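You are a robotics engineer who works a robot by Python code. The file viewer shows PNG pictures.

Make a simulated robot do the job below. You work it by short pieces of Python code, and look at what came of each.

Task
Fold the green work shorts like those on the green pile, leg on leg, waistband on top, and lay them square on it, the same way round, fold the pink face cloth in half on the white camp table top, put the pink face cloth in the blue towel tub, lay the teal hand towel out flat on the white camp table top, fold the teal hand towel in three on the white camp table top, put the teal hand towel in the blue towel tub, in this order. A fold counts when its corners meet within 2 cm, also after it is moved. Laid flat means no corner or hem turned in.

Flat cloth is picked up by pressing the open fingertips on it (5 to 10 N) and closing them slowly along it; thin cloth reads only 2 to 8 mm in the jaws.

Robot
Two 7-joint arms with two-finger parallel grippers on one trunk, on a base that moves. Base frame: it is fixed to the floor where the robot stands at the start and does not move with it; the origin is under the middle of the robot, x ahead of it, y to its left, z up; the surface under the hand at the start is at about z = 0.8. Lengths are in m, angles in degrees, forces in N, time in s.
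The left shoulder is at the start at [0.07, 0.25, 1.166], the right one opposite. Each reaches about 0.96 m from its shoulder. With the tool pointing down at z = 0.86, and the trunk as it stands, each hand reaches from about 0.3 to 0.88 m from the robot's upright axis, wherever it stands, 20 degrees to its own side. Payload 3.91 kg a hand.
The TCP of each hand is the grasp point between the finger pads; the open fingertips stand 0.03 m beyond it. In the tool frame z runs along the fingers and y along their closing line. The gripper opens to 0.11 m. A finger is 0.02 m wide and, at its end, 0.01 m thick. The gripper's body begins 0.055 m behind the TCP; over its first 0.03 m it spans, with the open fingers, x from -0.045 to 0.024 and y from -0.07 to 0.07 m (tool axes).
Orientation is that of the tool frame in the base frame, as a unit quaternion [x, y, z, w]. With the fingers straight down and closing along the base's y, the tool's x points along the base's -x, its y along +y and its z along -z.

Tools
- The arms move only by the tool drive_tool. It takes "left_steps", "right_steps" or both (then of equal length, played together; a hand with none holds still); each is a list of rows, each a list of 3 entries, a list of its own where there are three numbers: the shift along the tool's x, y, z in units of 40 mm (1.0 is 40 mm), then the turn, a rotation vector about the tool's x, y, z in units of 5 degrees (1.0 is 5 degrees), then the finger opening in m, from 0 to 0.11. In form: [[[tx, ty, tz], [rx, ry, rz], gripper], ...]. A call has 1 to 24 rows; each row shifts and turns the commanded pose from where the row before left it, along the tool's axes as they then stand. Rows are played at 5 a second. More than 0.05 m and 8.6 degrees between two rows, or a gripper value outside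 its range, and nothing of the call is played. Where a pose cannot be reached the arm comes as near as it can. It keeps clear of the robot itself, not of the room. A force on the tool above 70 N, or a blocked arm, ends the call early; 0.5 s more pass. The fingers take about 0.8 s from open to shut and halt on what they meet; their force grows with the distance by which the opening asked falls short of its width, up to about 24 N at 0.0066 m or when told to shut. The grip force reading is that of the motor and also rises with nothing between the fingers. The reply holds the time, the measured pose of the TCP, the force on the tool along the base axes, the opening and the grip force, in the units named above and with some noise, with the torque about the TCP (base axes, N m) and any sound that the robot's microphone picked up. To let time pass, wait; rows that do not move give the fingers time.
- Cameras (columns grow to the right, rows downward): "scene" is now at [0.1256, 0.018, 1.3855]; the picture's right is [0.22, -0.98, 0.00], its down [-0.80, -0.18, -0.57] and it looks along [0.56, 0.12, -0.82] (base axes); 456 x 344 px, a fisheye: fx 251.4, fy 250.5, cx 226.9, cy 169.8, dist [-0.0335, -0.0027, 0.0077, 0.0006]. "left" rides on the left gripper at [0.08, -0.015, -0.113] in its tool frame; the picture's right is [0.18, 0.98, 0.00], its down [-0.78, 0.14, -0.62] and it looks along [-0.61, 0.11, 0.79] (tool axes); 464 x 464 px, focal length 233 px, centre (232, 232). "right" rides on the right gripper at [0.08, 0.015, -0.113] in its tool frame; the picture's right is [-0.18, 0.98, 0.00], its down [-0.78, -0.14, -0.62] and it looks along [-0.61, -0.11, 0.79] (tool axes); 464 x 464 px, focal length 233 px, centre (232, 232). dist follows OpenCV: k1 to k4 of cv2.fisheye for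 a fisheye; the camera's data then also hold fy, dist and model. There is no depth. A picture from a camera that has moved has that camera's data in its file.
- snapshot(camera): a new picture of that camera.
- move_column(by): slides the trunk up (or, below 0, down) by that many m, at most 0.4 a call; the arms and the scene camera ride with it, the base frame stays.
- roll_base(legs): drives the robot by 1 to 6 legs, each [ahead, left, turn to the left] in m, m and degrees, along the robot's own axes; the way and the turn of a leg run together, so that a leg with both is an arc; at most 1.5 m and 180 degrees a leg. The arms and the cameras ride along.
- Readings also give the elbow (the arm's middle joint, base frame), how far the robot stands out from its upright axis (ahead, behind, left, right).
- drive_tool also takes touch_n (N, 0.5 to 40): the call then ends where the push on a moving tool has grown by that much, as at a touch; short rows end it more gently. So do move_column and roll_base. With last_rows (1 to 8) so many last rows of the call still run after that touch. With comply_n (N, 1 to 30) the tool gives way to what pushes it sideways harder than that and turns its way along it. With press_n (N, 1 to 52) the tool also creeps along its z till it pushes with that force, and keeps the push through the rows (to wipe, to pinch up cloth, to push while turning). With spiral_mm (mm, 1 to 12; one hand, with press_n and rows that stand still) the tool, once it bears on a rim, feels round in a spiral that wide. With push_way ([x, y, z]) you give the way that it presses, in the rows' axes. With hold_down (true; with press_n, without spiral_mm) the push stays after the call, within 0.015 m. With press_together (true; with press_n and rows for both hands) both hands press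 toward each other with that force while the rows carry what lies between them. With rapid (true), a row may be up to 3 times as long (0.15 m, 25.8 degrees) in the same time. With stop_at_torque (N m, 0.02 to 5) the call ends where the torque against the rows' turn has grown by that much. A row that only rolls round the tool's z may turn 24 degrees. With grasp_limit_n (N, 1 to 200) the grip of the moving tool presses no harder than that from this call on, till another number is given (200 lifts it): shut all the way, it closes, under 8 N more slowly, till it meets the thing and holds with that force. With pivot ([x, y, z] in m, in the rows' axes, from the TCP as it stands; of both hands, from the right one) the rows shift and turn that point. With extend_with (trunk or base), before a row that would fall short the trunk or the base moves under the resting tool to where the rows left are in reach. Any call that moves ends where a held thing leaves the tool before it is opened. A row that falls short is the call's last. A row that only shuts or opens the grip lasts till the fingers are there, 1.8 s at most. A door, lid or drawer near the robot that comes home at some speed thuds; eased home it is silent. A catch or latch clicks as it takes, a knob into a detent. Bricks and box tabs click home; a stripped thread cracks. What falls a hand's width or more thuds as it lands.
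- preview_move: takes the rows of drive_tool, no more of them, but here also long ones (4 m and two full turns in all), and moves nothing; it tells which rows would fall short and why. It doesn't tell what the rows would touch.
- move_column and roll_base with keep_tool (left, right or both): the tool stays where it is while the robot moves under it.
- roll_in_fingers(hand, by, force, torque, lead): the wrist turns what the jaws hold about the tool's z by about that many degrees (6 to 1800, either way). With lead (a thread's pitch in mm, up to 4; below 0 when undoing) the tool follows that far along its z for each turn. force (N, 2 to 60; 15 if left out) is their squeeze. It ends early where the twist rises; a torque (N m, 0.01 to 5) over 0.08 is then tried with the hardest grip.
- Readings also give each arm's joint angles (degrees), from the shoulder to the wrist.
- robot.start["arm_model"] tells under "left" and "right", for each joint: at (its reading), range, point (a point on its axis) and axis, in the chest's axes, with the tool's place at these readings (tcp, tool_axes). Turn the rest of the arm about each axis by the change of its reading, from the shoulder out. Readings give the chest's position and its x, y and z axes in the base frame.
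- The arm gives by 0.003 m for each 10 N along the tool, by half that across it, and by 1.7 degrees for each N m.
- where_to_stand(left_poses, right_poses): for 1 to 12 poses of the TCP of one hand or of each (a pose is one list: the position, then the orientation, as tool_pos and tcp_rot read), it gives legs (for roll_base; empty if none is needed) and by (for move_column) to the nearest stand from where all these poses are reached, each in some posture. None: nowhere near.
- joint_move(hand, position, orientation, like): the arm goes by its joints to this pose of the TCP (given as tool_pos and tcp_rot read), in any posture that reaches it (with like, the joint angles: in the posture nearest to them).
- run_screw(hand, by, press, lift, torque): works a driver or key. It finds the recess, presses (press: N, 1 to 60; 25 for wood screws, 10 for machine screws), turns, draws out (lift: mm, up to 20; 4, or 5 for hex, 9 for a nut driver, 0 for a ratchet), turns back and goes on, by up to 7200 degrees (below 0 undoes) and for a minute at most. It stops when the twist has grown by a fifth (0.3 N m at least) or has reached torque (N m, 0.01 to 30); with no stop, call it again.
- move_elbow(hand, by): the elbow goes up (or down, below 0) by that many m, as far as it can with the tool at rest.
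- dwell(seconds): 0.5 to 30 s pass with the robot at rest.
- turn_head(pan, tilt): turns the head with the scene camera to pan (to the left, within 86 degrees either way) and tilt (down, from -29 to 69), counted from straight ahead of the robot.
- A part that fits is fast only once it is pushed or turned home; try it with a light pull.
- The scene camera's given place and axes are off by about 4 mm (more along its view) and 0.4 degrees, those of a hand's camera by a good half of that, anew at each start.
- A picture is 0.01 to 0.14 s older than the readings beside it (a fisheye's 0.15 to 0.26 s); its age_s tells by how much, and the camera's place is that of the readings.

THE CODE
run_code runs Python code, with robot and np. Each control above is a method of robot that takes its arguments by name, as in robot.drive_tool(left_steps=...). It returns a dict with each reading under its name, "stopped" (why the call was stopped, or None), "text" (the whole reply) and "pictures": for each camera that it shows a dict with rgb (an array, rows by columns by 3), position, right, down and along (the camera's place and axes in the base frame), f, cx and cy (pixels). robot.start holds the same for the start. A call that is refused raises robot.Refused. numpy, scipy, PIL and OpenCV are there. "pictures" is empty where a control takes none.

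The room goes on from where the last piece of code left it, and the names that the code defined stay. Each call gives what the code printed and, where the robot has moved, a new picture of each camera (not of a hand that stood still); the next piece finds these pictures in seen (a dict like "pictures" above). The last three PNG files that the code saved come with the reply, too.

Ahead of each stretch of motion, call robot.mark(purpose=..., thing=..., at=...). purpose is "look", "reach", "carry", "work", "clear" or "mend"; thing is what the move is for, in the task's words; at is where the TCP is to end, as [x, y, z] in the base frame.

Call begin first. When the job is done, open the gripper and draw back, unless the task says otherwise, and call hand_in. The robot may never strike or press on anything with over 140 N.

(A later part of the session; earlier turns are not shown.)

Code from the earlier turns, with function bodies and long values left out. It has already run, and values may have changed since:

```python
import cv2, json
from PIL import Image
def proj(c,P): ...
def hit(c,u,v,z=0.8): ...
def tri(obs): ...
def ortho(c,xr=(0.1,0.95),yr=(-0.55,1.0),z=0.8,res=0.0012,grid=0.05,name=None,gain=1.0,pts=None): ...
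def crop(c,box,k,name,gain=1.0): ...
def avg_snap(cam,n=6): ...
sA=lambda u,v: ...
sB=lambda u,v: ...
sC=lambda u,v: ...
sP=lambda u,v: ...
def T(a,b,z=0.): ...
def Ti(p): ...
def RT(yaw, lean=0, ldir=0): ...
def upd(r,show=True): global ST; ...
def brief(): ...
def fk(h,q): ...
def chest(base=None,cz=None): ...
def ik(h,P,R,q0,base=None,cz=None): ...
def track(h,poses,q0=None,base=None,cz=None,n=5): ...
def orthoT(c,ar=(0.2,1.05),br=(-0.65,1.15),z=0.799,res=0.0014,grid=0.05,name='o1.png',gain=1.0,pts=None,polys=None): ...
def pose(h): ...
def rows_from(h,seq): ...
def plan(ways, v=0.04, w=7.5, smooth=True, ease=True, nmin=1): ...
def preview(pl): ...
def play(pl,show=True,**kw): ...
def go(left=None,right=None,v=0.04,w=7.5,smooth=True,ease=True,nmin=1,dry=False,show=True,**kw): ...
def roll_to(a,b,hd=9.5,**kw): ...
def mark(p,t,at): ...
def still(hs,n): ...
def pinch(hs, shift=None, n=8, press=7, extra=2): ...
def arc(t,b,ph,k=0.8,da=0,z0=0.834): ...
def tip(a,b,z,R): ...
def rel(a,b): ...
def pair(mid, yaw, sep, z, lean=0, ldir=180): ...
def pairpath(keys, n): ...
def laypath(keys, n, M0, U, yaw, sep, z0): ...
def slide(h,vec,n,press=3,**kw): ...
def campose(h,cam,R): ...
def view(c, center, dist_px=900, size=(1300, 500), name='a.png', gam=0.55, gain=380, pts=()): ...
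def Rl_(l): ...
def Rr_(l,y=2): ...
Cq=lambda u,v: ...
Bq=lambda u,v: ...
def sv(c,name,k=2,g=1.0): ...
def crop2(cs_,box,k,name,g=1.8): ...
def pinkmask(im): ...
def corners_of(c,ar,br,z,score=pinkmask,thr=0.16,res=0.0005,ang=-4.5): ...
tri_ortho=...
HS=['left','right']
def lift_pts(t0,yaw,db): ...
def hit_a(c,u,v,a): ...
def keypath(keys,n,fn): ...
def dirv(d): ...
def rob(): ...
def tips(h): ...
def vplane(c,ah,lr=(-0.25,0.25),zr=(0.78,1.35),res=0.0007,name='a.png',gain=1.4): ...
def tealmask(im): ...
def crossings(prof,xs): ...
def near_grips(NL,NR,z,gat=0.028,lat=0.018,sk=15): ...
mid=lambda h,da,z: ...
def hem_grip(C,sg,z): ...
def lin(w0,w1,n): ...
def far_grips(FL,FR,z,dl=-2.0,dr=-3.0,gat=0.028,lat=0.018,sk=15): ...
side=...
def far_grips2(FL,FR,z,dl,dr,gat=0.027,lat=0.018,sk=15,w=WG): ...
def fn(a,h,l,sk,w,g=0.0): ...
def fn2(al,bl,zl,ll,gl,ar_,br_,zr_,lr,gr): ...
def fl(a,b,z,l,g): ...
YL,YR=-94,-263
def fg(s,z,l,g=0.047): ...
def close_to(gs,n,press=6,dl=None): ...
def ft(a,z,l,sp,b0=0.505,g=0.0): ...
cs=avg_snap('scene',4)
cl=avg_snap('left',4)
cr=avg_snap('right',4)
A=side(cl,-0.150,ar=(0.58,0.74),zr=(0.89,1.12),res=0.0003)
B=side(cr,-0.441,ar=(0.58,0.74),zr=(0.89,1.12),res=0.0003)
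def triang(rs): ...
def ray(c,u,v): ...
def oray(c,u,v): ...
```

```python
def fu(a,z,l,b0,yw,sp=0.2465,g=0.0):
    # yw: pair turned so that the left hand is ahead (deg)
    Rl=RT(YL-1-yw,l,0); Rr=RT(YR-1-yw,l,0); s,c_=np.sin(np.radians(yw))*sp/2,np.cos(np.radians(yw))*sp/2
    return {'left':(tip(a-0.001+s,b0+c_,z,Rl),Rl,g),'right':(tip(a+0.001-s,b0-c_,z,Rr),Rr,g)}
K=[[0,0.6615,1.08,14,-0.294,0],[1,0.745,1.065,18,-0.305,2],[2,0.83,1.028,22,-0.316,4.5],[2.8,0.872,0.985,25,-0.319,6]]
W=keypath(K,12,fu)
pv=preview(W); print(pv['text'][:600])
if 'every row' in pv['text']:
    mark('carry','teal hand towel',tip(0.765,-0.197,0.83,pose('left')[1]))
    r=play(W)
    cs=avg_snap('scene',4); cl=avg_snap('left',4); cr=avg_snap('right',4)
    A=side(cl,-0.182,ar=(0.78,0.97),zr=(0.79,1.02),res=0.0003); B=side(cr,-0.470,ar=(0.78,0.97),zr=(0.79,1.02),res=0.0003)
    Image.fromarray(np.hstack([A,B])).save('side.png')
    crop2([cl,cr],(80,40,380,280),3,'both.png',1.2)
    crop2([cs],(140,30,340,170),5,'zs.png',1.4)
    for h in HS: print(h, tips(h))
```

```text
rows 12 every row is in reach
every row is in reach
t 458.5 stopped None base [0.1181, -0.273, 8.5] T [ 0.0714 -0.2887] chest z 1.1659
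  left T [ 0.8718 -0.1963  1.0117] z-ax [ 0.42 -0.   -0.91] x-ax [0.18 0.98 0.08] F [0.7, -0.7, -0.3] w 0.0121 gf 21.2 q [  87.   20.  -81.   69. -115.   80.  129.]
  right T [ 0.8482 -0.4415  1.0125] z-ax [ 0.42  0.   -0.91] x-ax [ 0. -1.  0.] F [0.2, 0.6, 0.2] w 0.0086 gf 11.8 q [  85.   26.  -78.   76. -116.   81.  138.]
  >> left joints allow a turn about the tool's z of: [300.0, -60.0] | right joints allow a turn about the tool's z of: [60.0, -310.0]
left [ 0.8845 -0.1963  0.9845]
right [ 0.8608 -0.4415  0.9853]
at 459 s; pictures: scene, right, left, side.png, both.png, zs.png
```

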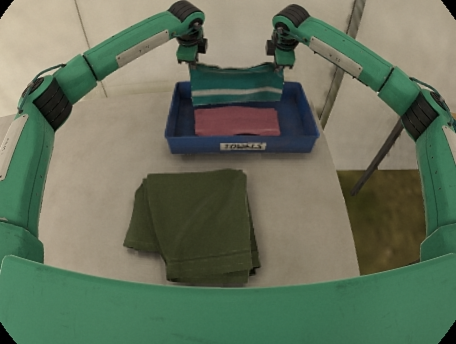

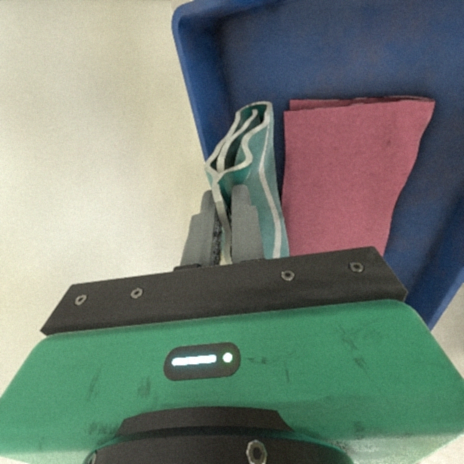

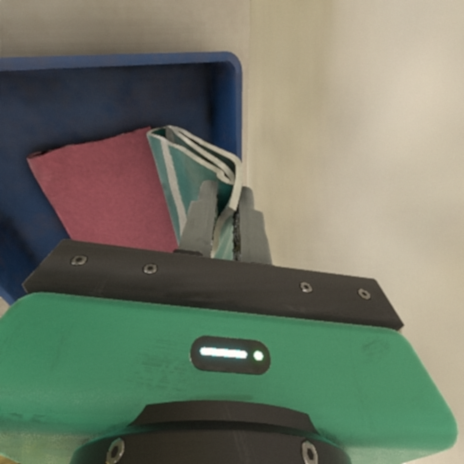

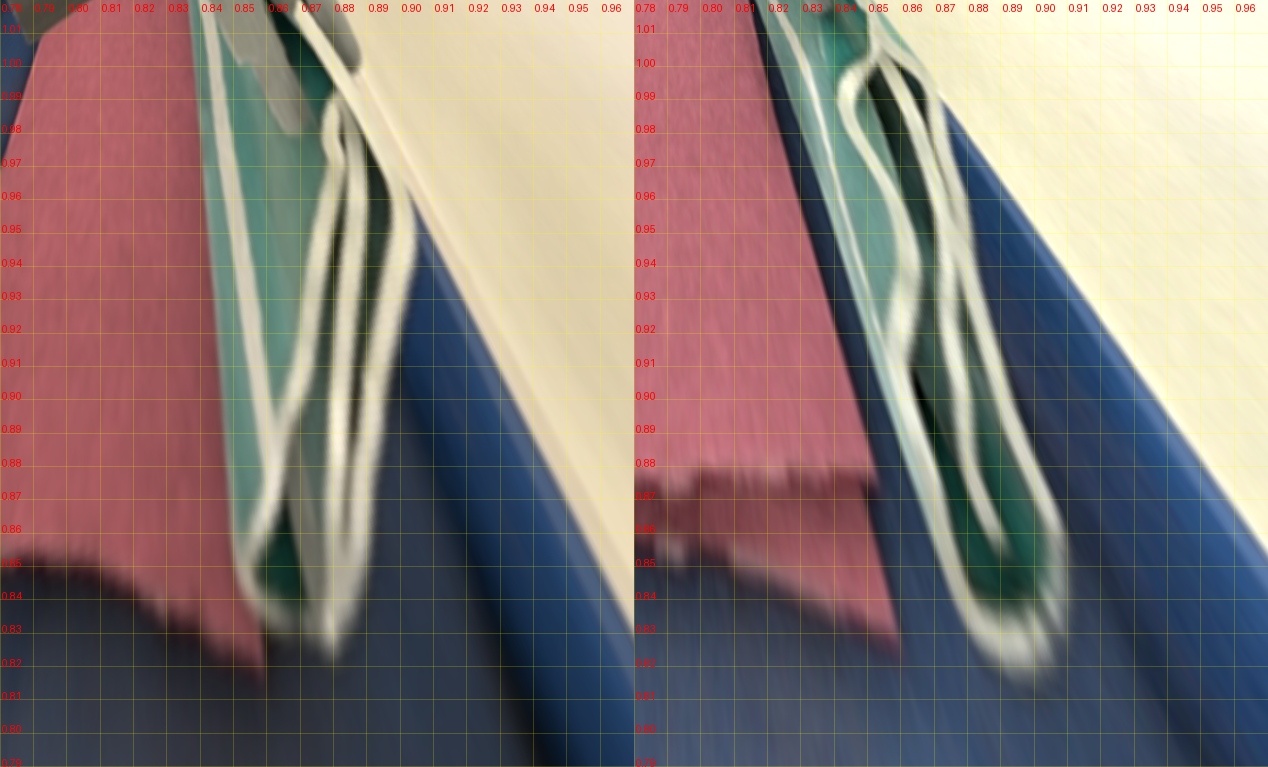

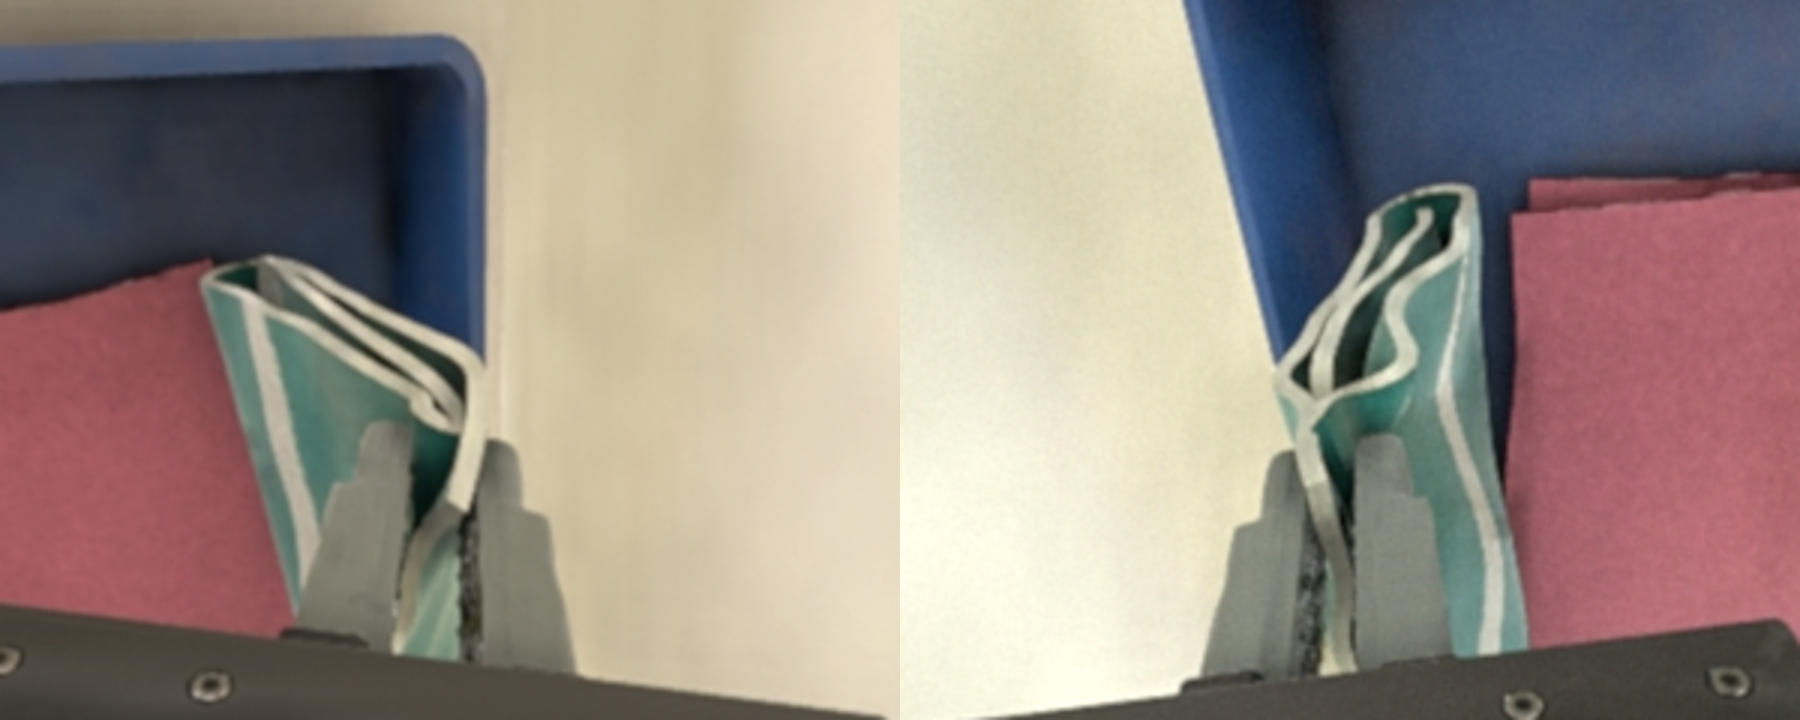

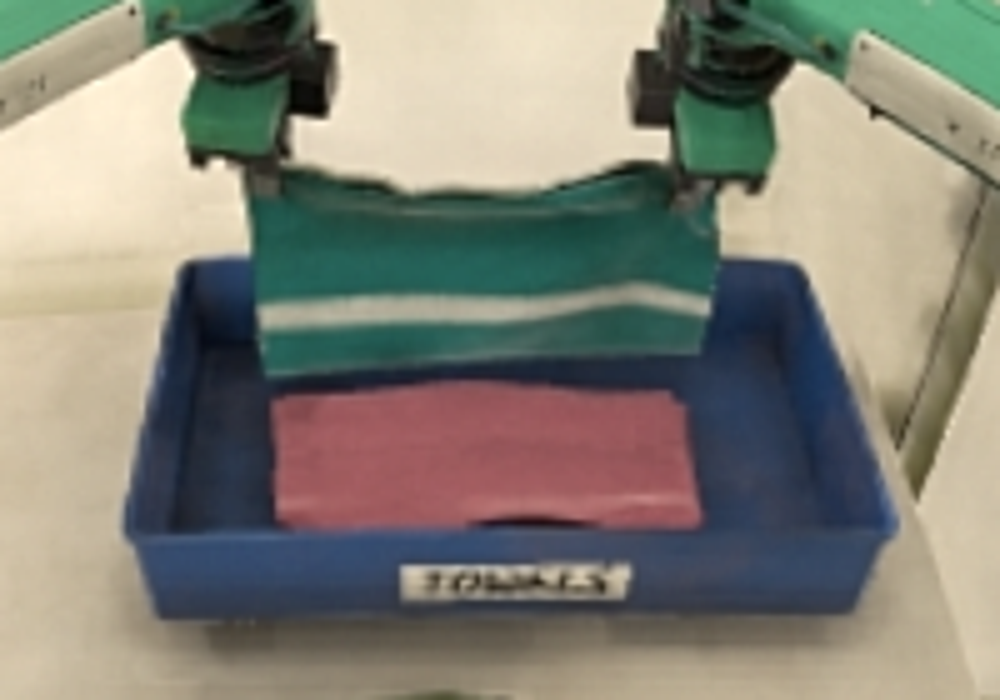

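```python
K=[[0,0.872,0.985,25,-0.319,6],[1,0.893,0.969,25,-0.319,10],[1.7,0.888,0.955,25,-0.319,10],[2.7,0.862,0.941,24,-0.320,6.5],[3.8,0.840,0.915,22,-0.321,3.5]]
W=keypath(K,11,fu)
pv=preview(W); print(pv['text'][:600])
if 'every row' in pv['text']:
    r=play(W)
    cs=avg_snap('scene',4); cl=avg_snap('left',4); cr=avg_snap('right',4)
    A=side(cl,-0.180,ar=(0.76,0.96),zr=(0.79,0.95),res=0.00025); B=side(cr,-0.470,ar=(0.76,0.96),zr=(0.79,0.95),res=0.00025)
    Image.fromarray(np.hstack([A,B])).save('side.png')
    crop2([cl,cr],(80,40,380,280),3,'both.png',1.2)
    crop2([cs],(140,30,340,170),5,'zs.png',1.4)
    for h in HS: print(h, tips(h))
```

```text
rows 11 every row is in reach
every row is in reach
t 462.1 stopped None base [0.1181, -0.273, 8.5] T [ 0.0714 -0.2887] chest z 1.1656
  left T [ 0.8346 -0.1981  0.9431] z-ax [ 0.37  0.   -0.93] x-ax [0.14 0.99 0.06] F [1.2, -0.6, 0.2] w 0.0125 gf 21.0 q [  82.   22.  -84.   75. -116.   79.  137.]
  right T [ 0.8217 -0.4435  0.9429] z-ax [ 0.38  0.   -0.93] x-ax [ 0.04 -1.    0.01] F [-0.1, 0.5, -0.1] w 0.0086 gf 11.6 q [  80.   28.  -81.   80. -117.   78.  139.]
  >> left joints allow a turn about the tool's z of: [310.0, -40.0] | right joints allow a turn about the tool's z of: [60.0, -310.0]
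left [ 0.8457 -0.1979  0.9153]
right [ 0.833  -0.4435  0.9151]
at 463 s; pictures: scene, right, left, side.png, both.png, zs.png
```

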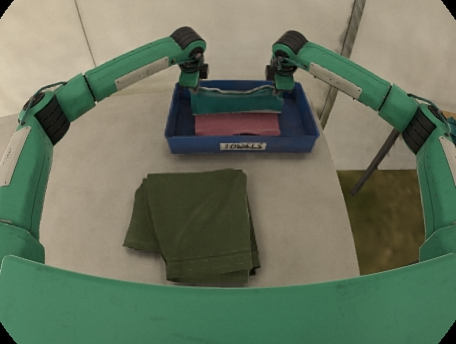

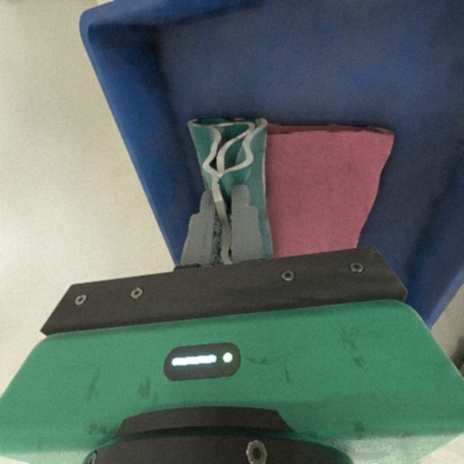

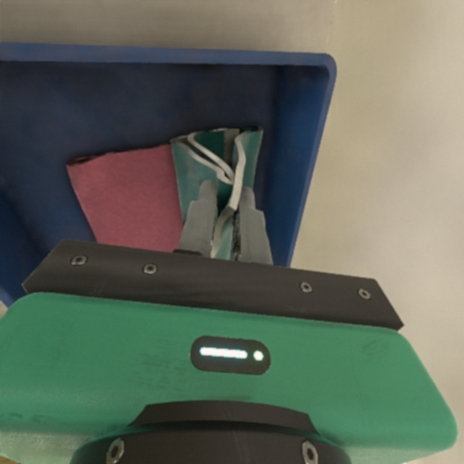

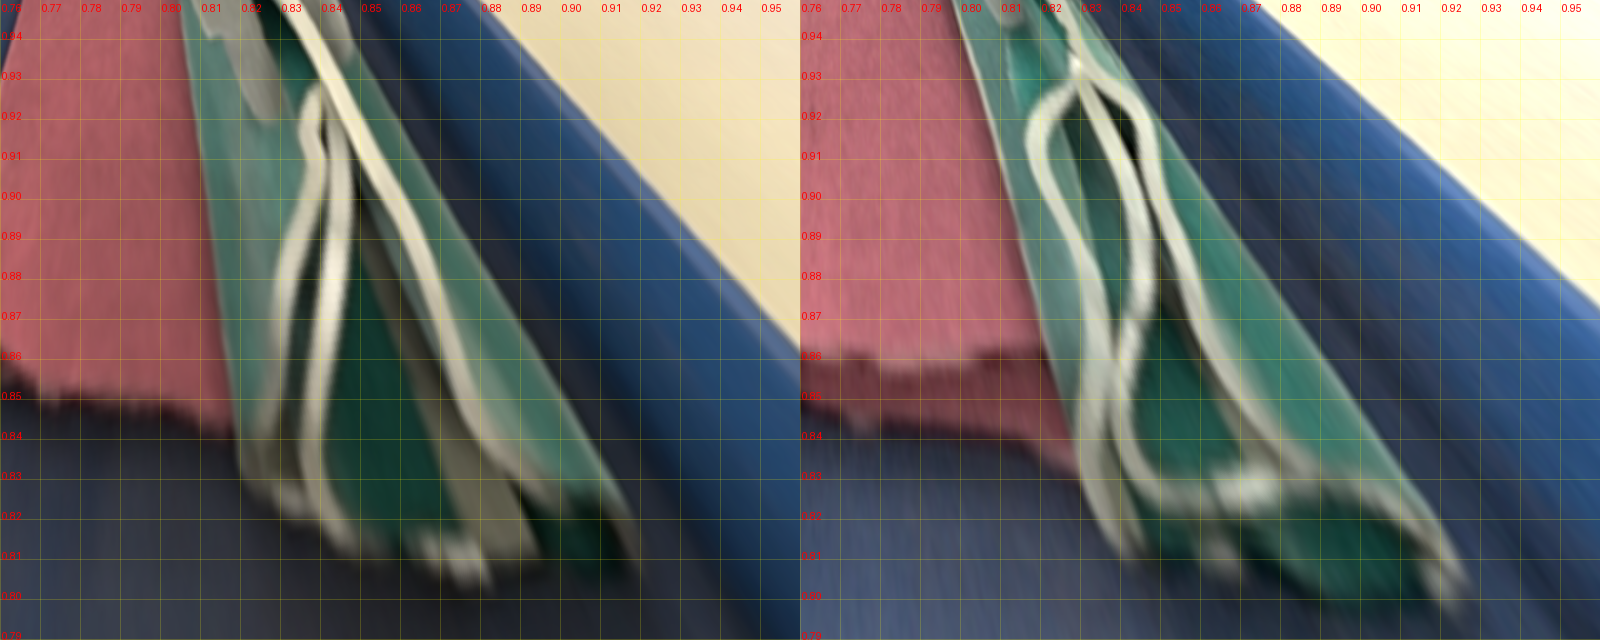

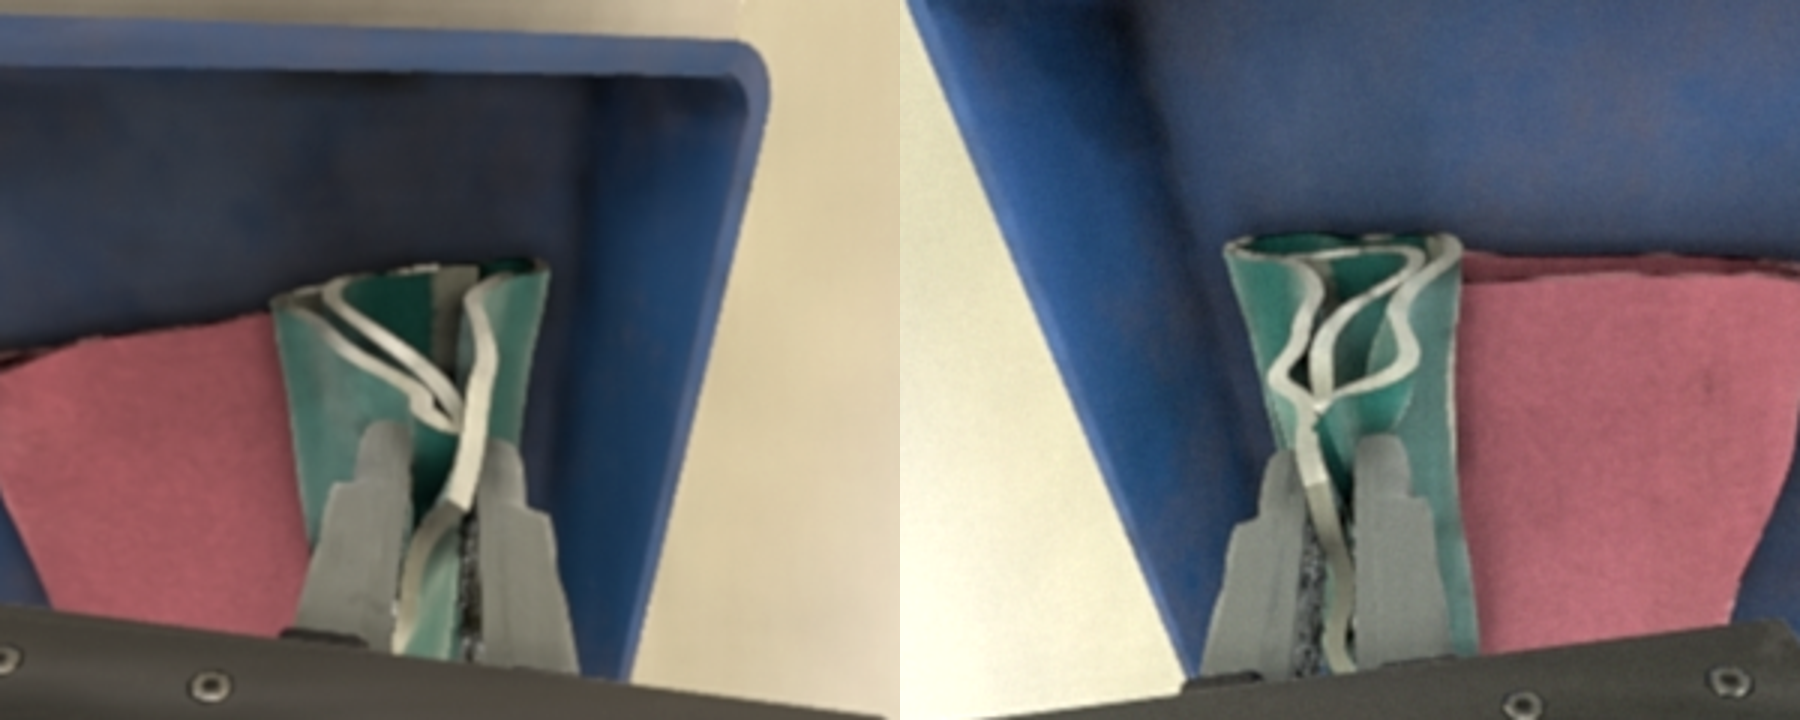

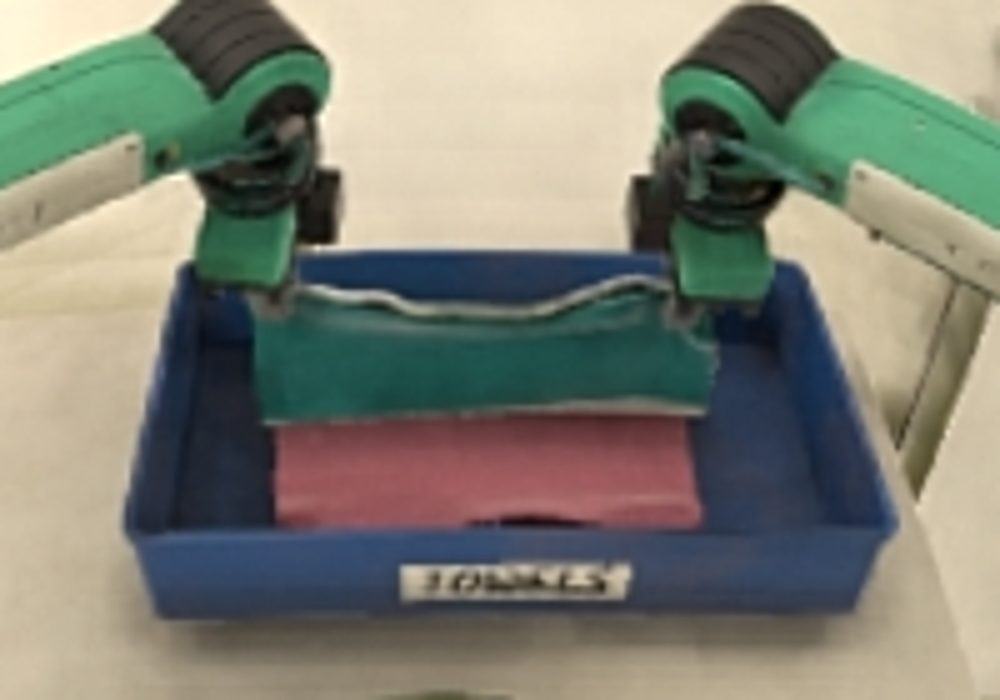

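```python
K=[[0,0.840,0.915,22,-0.321,3.5],[1,0.808,0.888,21,-0.322,1.2],[2,0.783,0.858,20,-0.323,-0.8]]
W=keypath(K,7,fu)
pv=preview(W); print(pv['text'][:600])
def look_tub(ar=(0.70,0.94),zr=(0.79,0.89),bl=-0.180,br=-0.470):
    global cs,cl,cr
    cs=avg_snap('scene',4); cl=avg_snap('left',6); cr=avg_snap('right',6)
    Image.fromarray(np.vstack([side(cl,bl,ar=ar,zr=zr,gain=1.7),side(cr,br,ar=ar,zr=zr,gain=1.5)])).save('side.png')
    crop2([cl,cr],(60,80,400,280),3,'both.png',1.5)
    crop2([cs],(140,50,340,170),5,'zs.png',1.5)
    for h in HS: print(h, tips(h))
if 'every row' in pv['text']:
    r=play(W); look_tub()
```

```text
rows 7 every row is in reach
every row is in reach
t 464.3 stopped None base [0.1181, -0.273, 8.5] T [ 0.0714 -0.2887] chest z 1.1658
  left T [ 0.7702 -0.2003  0.8866] z-ax [ 0.34 -0.   -0.94] x-ax [0.07 1.   0.02] F [0.8, 0.1, 0.1] w 0.0125 gf 21.5 q [  76.   26.  -85.   87. -120.   79.  149.]
  right T [ 0.7751 -0.4468  0.8861] z-ax [ 0.34  0.   -0.94] x-ax [ 0.11 -0.99  0.04] F [0.0, 0.2, 0.4] w 0.0082 gf 10.1 q [  76.   31.  -83.   87. -119.   77.  140.]
  >> left joints allow a turn about the tool's z of: [330.0, -50.0] | right joints allow a turn about the tool's z of: [60.0, -320.0]
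left [ 0.7805 -0.2003  0.8584]
right [ 0.7852 -0.4467  0.8579]
at 465 s; pictures: scene, right, left, side.png, zs.png
```

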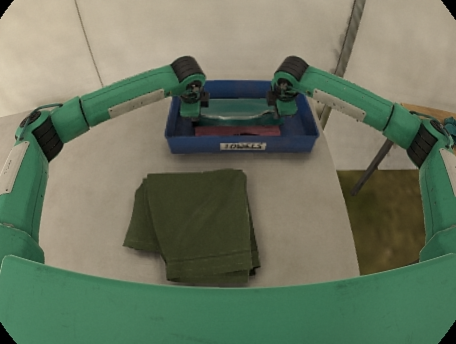

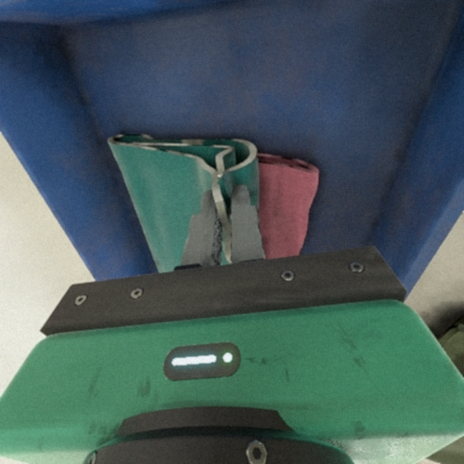

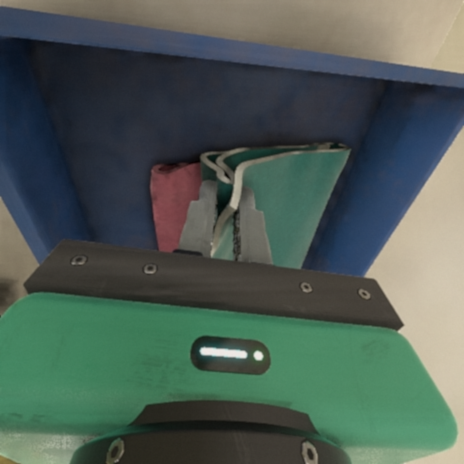

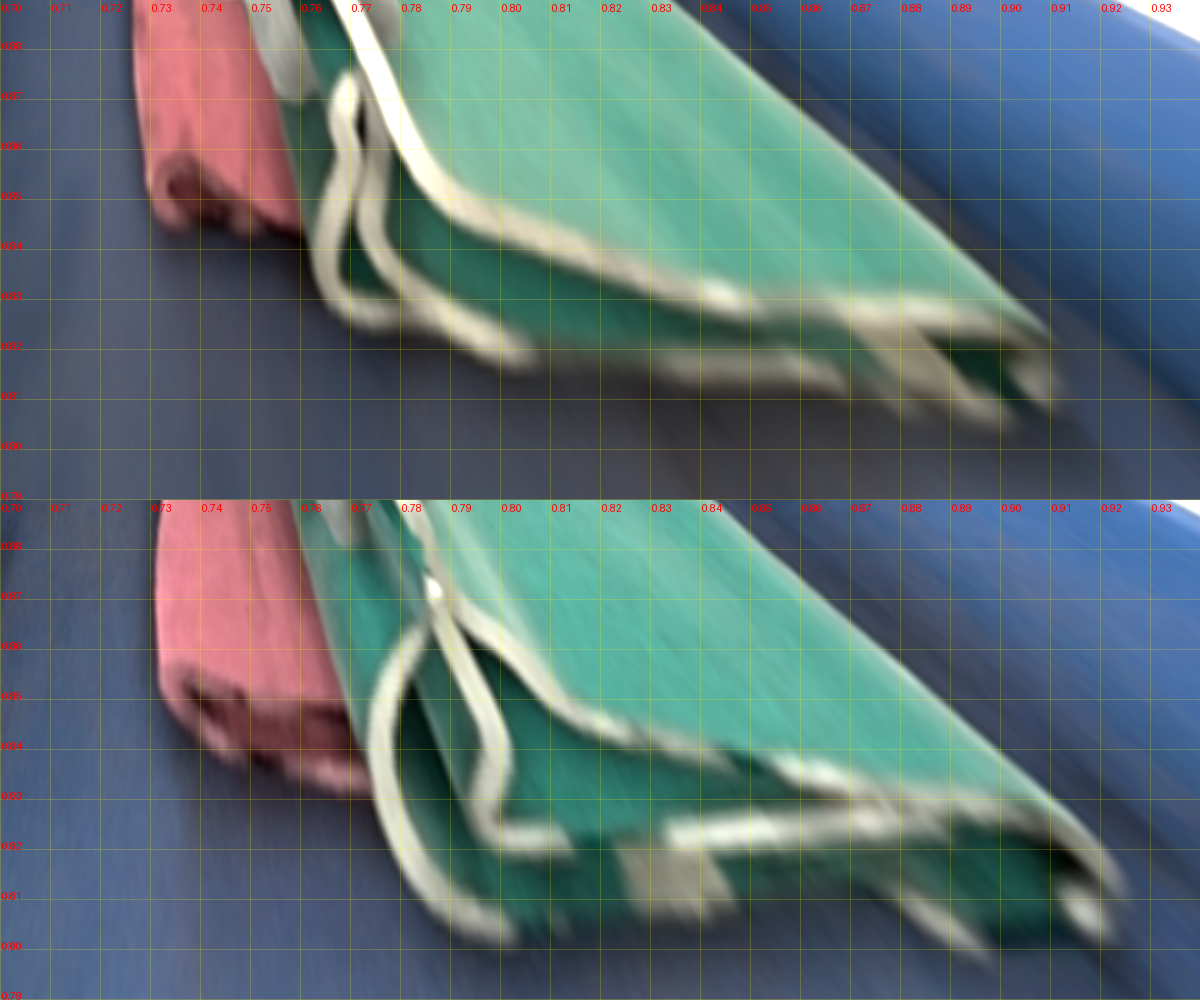

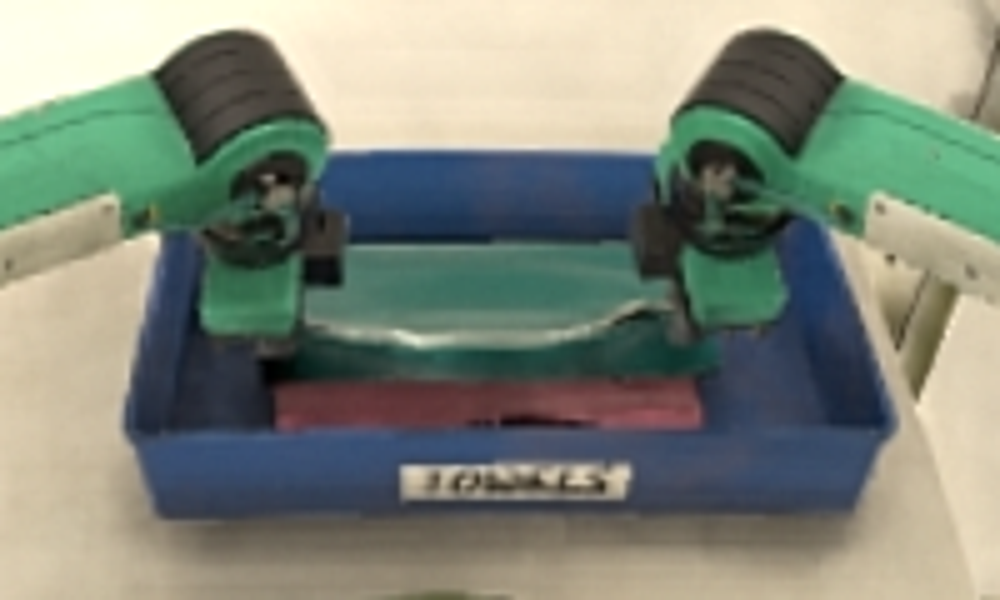

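```python
K=[[0,0.783,0.858,20,-0.323,-0.8],[1,0.774,0.848,22,-0.323,-0.4],[2,0.770,0.838,24,-0.323,-0.1]]
W=keypath(K,5,fu)
pv=preview(W); print(pv['text'][:600])
if 'every row' in pv['text']:
    r=play(W); look_tub()
```

```text
rows 5 every row is in reach
every row is in reach
t 465.9 stopped None base [0.1181, -0.273, 8.5] T [ 0.0714 -0.2887] chest z 1.1658
  left T [ 0.7563 -0.1993  0.8655] z-ax [ 0.41 -0.   -0.91] x-ax [0.08 1.   0.03] F [1.0, -0.6, 0.8] w 0.0125 gf 20.9 q [  74.   28.  -86.   92. -126.   76.  153.]
  right T [ 0.7595 -0.4461  0.866 ] z-ax [ 0.41 -0.01 -0.91] x-ax [ 0.1  -0.99  0.05] F [0.0, 0.4, 0.6] w 0.0082 gf 10.7 q [  73.   33.  -84.   92. -126.   75.  145.]
  >> left joints allow a turn about the tool's z of: [340.0, -50.0] | right joints allow a turn about the tool's z of: [60.0, -330.0]
left [ 0.7686 -0.1993  0.8381]
right [ 0.7717 -0.4463  0.8386]
at 466 s; pictures: scene, right, left, side.png, zs.png
```

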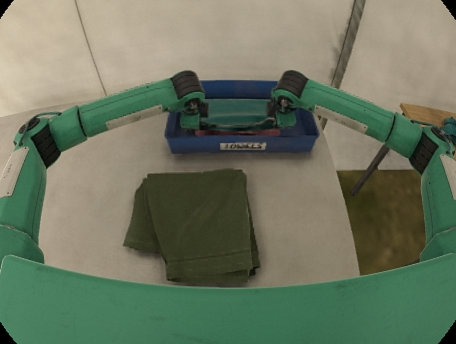

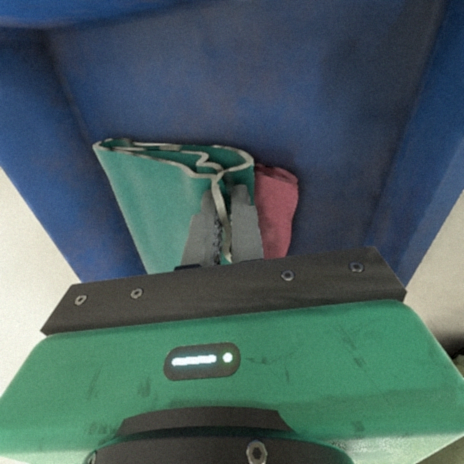

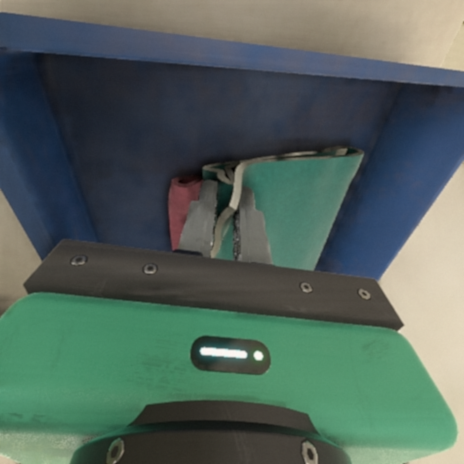

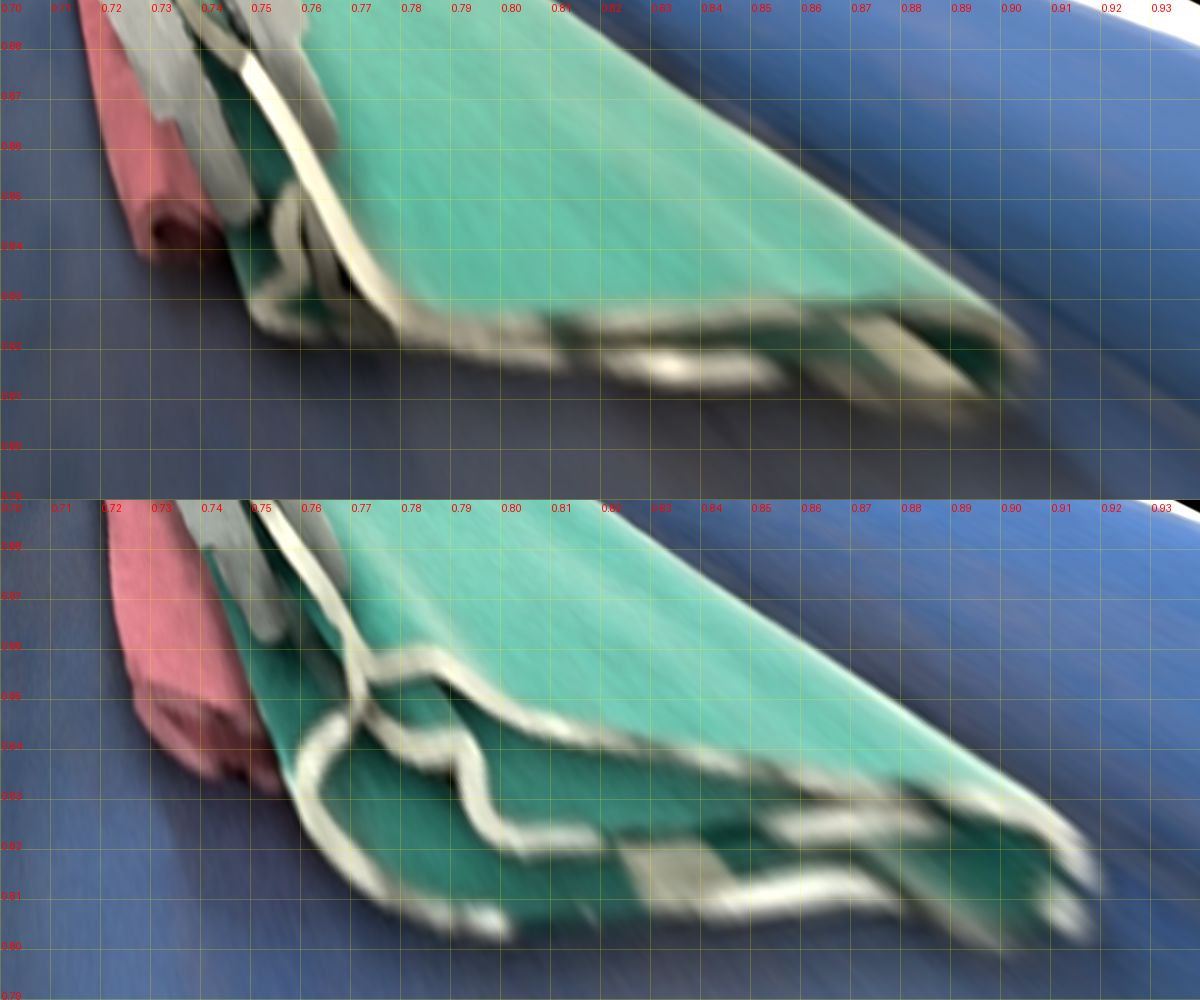

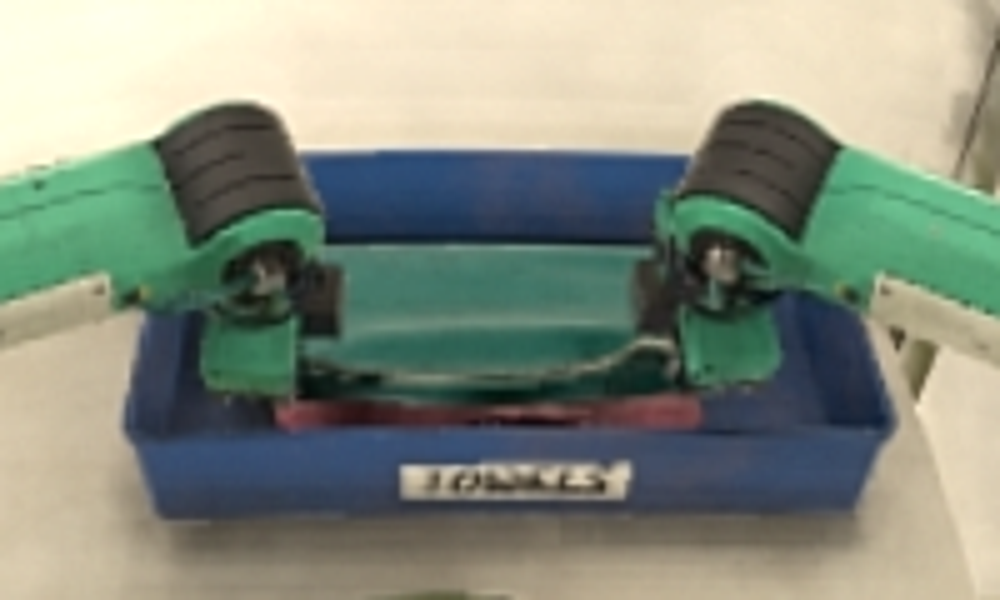

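```python
def fv(a,z,l,g): return fu(a,z,l,-0.323,-0.1,0.2465,g)
W=keypath([[0,0.770,0.838,24,0.011],[1,0.761,0.840,19,0.028],[2,0.751,0.840,13,0.046]],5,fv)
W={h:W[h]+[W[h][-1]] for h in W}
pv=preview(W); print(pv['text'][:600], [x[2] for x in W['left']])
if 'every row' in pv['text']:
    mark('clear','teal hand towel',W['left'][-1][0])
    r=play(W); look_tub()
```

```text
rows 6 every row is in reach
every row is in reach [np.float64(0.015156919642857142), np.float64(0.023658258928571426), np.float64(0.03240424107142857), np.float64(0.041405580357142854), np.float64(0.046), np.float64(0.046)]
t 467.5 stopped None base [0.1181, -0.273, 8.5] T [ 0.0714 -0.2887] chest z 1.1667
  left T [ 0.7425 -0.2004  0.8689] z-ax [ 0.22  0.   -0.98] x-ax [0.09 1.   0.02] F [1.0, -0.2, 0.1] w 0.0464 gf 0.1 q [  76.   26.  -85.   88. -114.   82.  148.]
  right T [ 0.7454 -0.4461  0.8685] z-ax [ 0.23  0.01 -0.97] x-ax [ 0.1  -0.99  0.02] F [0.1, 0.1, 0.5] w 0.046 gf 0.0 q [  74.   32.  -84.   89. -114.   80.  141.]
  >> left joints allow a turn about the tool's z of: [320.0, -50.0] | right joints allow a turn about the tool's z of: [60.0, -310.0]
left [ 0.7491 -0.2003  0.8396]
right [ 0.7524 -0.4459  0.8393]
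at 468 s; pictures: scene, right, left, side.png, zs.png
```

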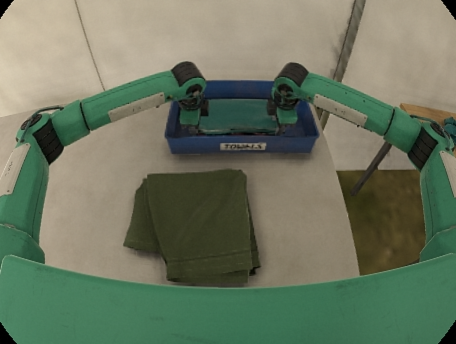

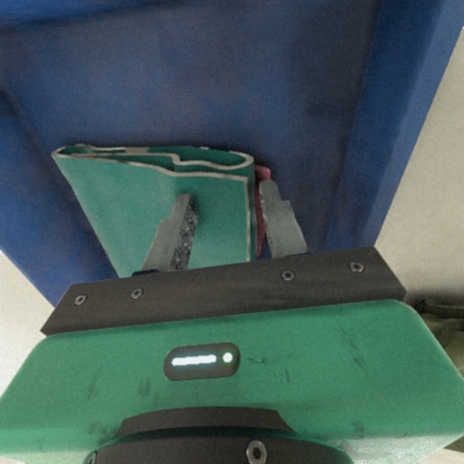

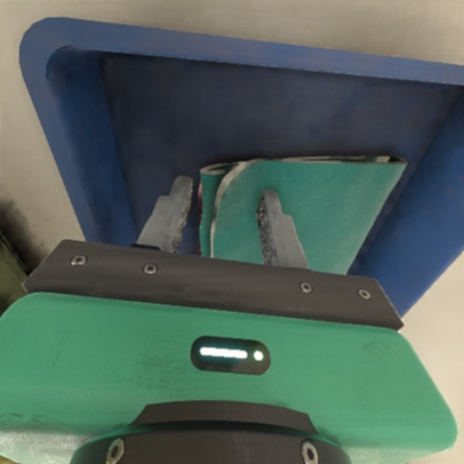

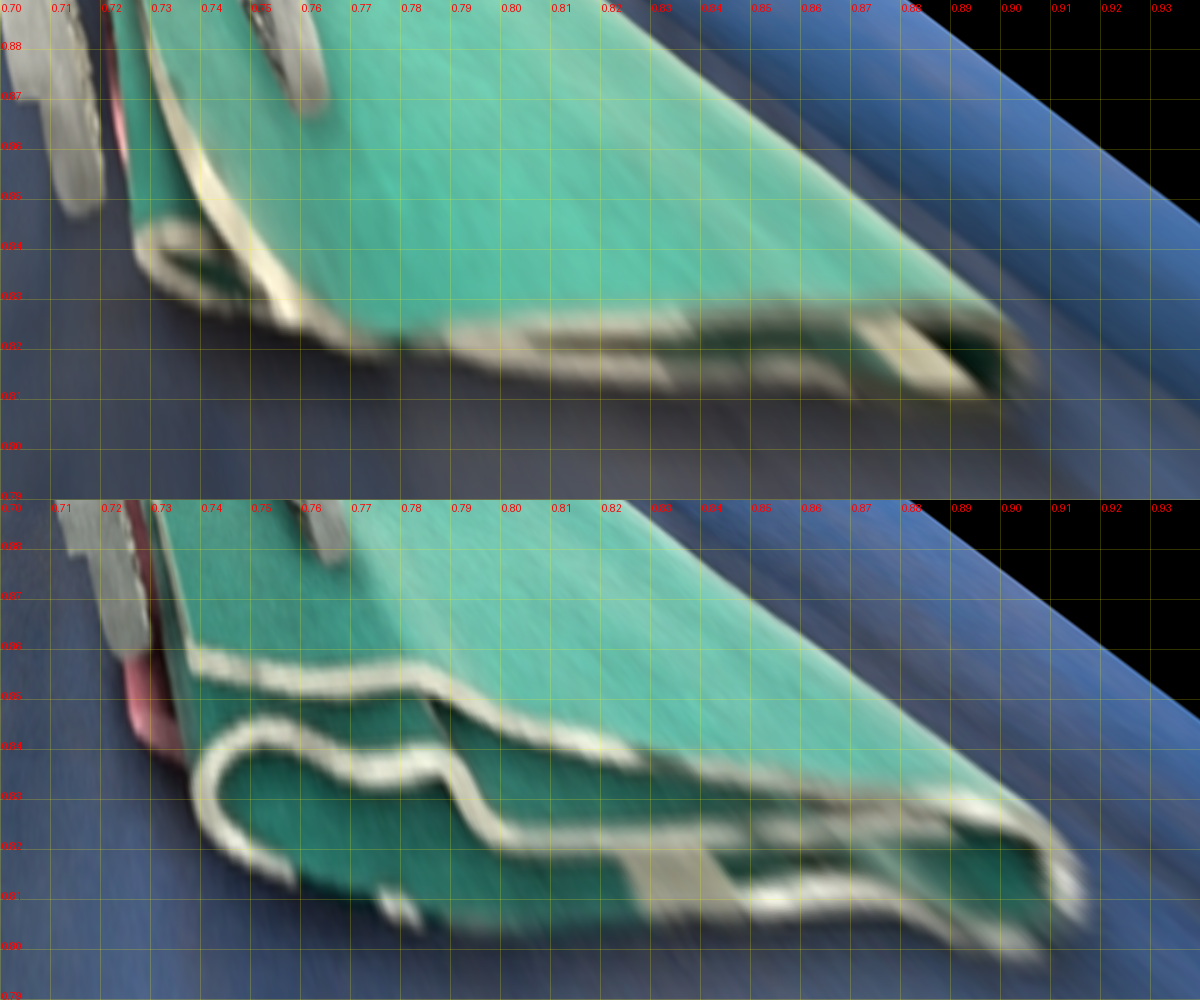

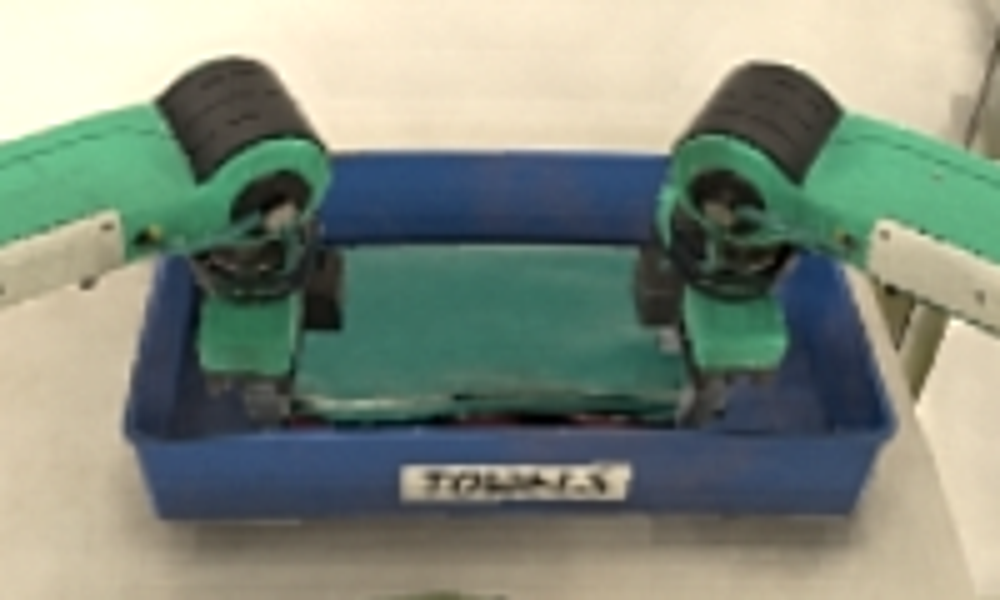

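```python
v1=(avg_snap('left',10),avg_snap('right',10))
W=keypath([[0,0.751,0.840,13,0.046],[1,0.755,0.870,11,0.052],[2,0.775,0.905,8,0.060]],5,fv)
pv=preview(W); print(pv['text'][:600])
if 'every row' in pv['text']:
    mark('clear','teal hand towel',W['left'][-1][0])
    r=play(W)
    v2=(avg_snap('left',10),avg_snap('right',10)); cs=avg_snap('scene',4)
    crop2([v1[0],v2[0]],(160,120,280,220),8,'zl.png',1.5)
    crop2([v1[1],v2[1]],(170,110,300,210),7,'zr.png',1.4)
    tri_ortho([v2[0],v2[1],cs],(0.68,0.95),(-0.52,-0.13),0.83,0.0006,'tri.png',1.5)
```

```text
rows 5 every row is in reach
every row is in reach
t 469.2 stopped None base [0.1181, -0.273, 8.5] T [ 0.0714 -0.2887] chest z 1.1667
  left T [ 0.7702 -0.1993  0.935 ] z-ax [ 0.14  0.   -0.99] x-ax [0.09 1.   0.01] F [0.7, -0.2, 0.1] w 0.0605 gf 0.0 q [  81.   24.  -82.   80. -106.   89.  141.]
  right T [ 0.7724 -0.4462  0.9349] z-ax [ 0.14  0.   -0.99] x-ax [ 0.11 -0.99  0.01] F [0.1, 0.4, 0.4] w 0.0608 gf 0.1 q [  80.   28.  -80.   81. -106.   88.  134.]
  >> left joints allow a turn about the tool's z of: [310.0, -30.0] | right joints allow a turn about the tool's z of: [40.0, -300.0]
at 469 s; pictures: scene, right, left, zl.png, zr.png, tri.png
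```

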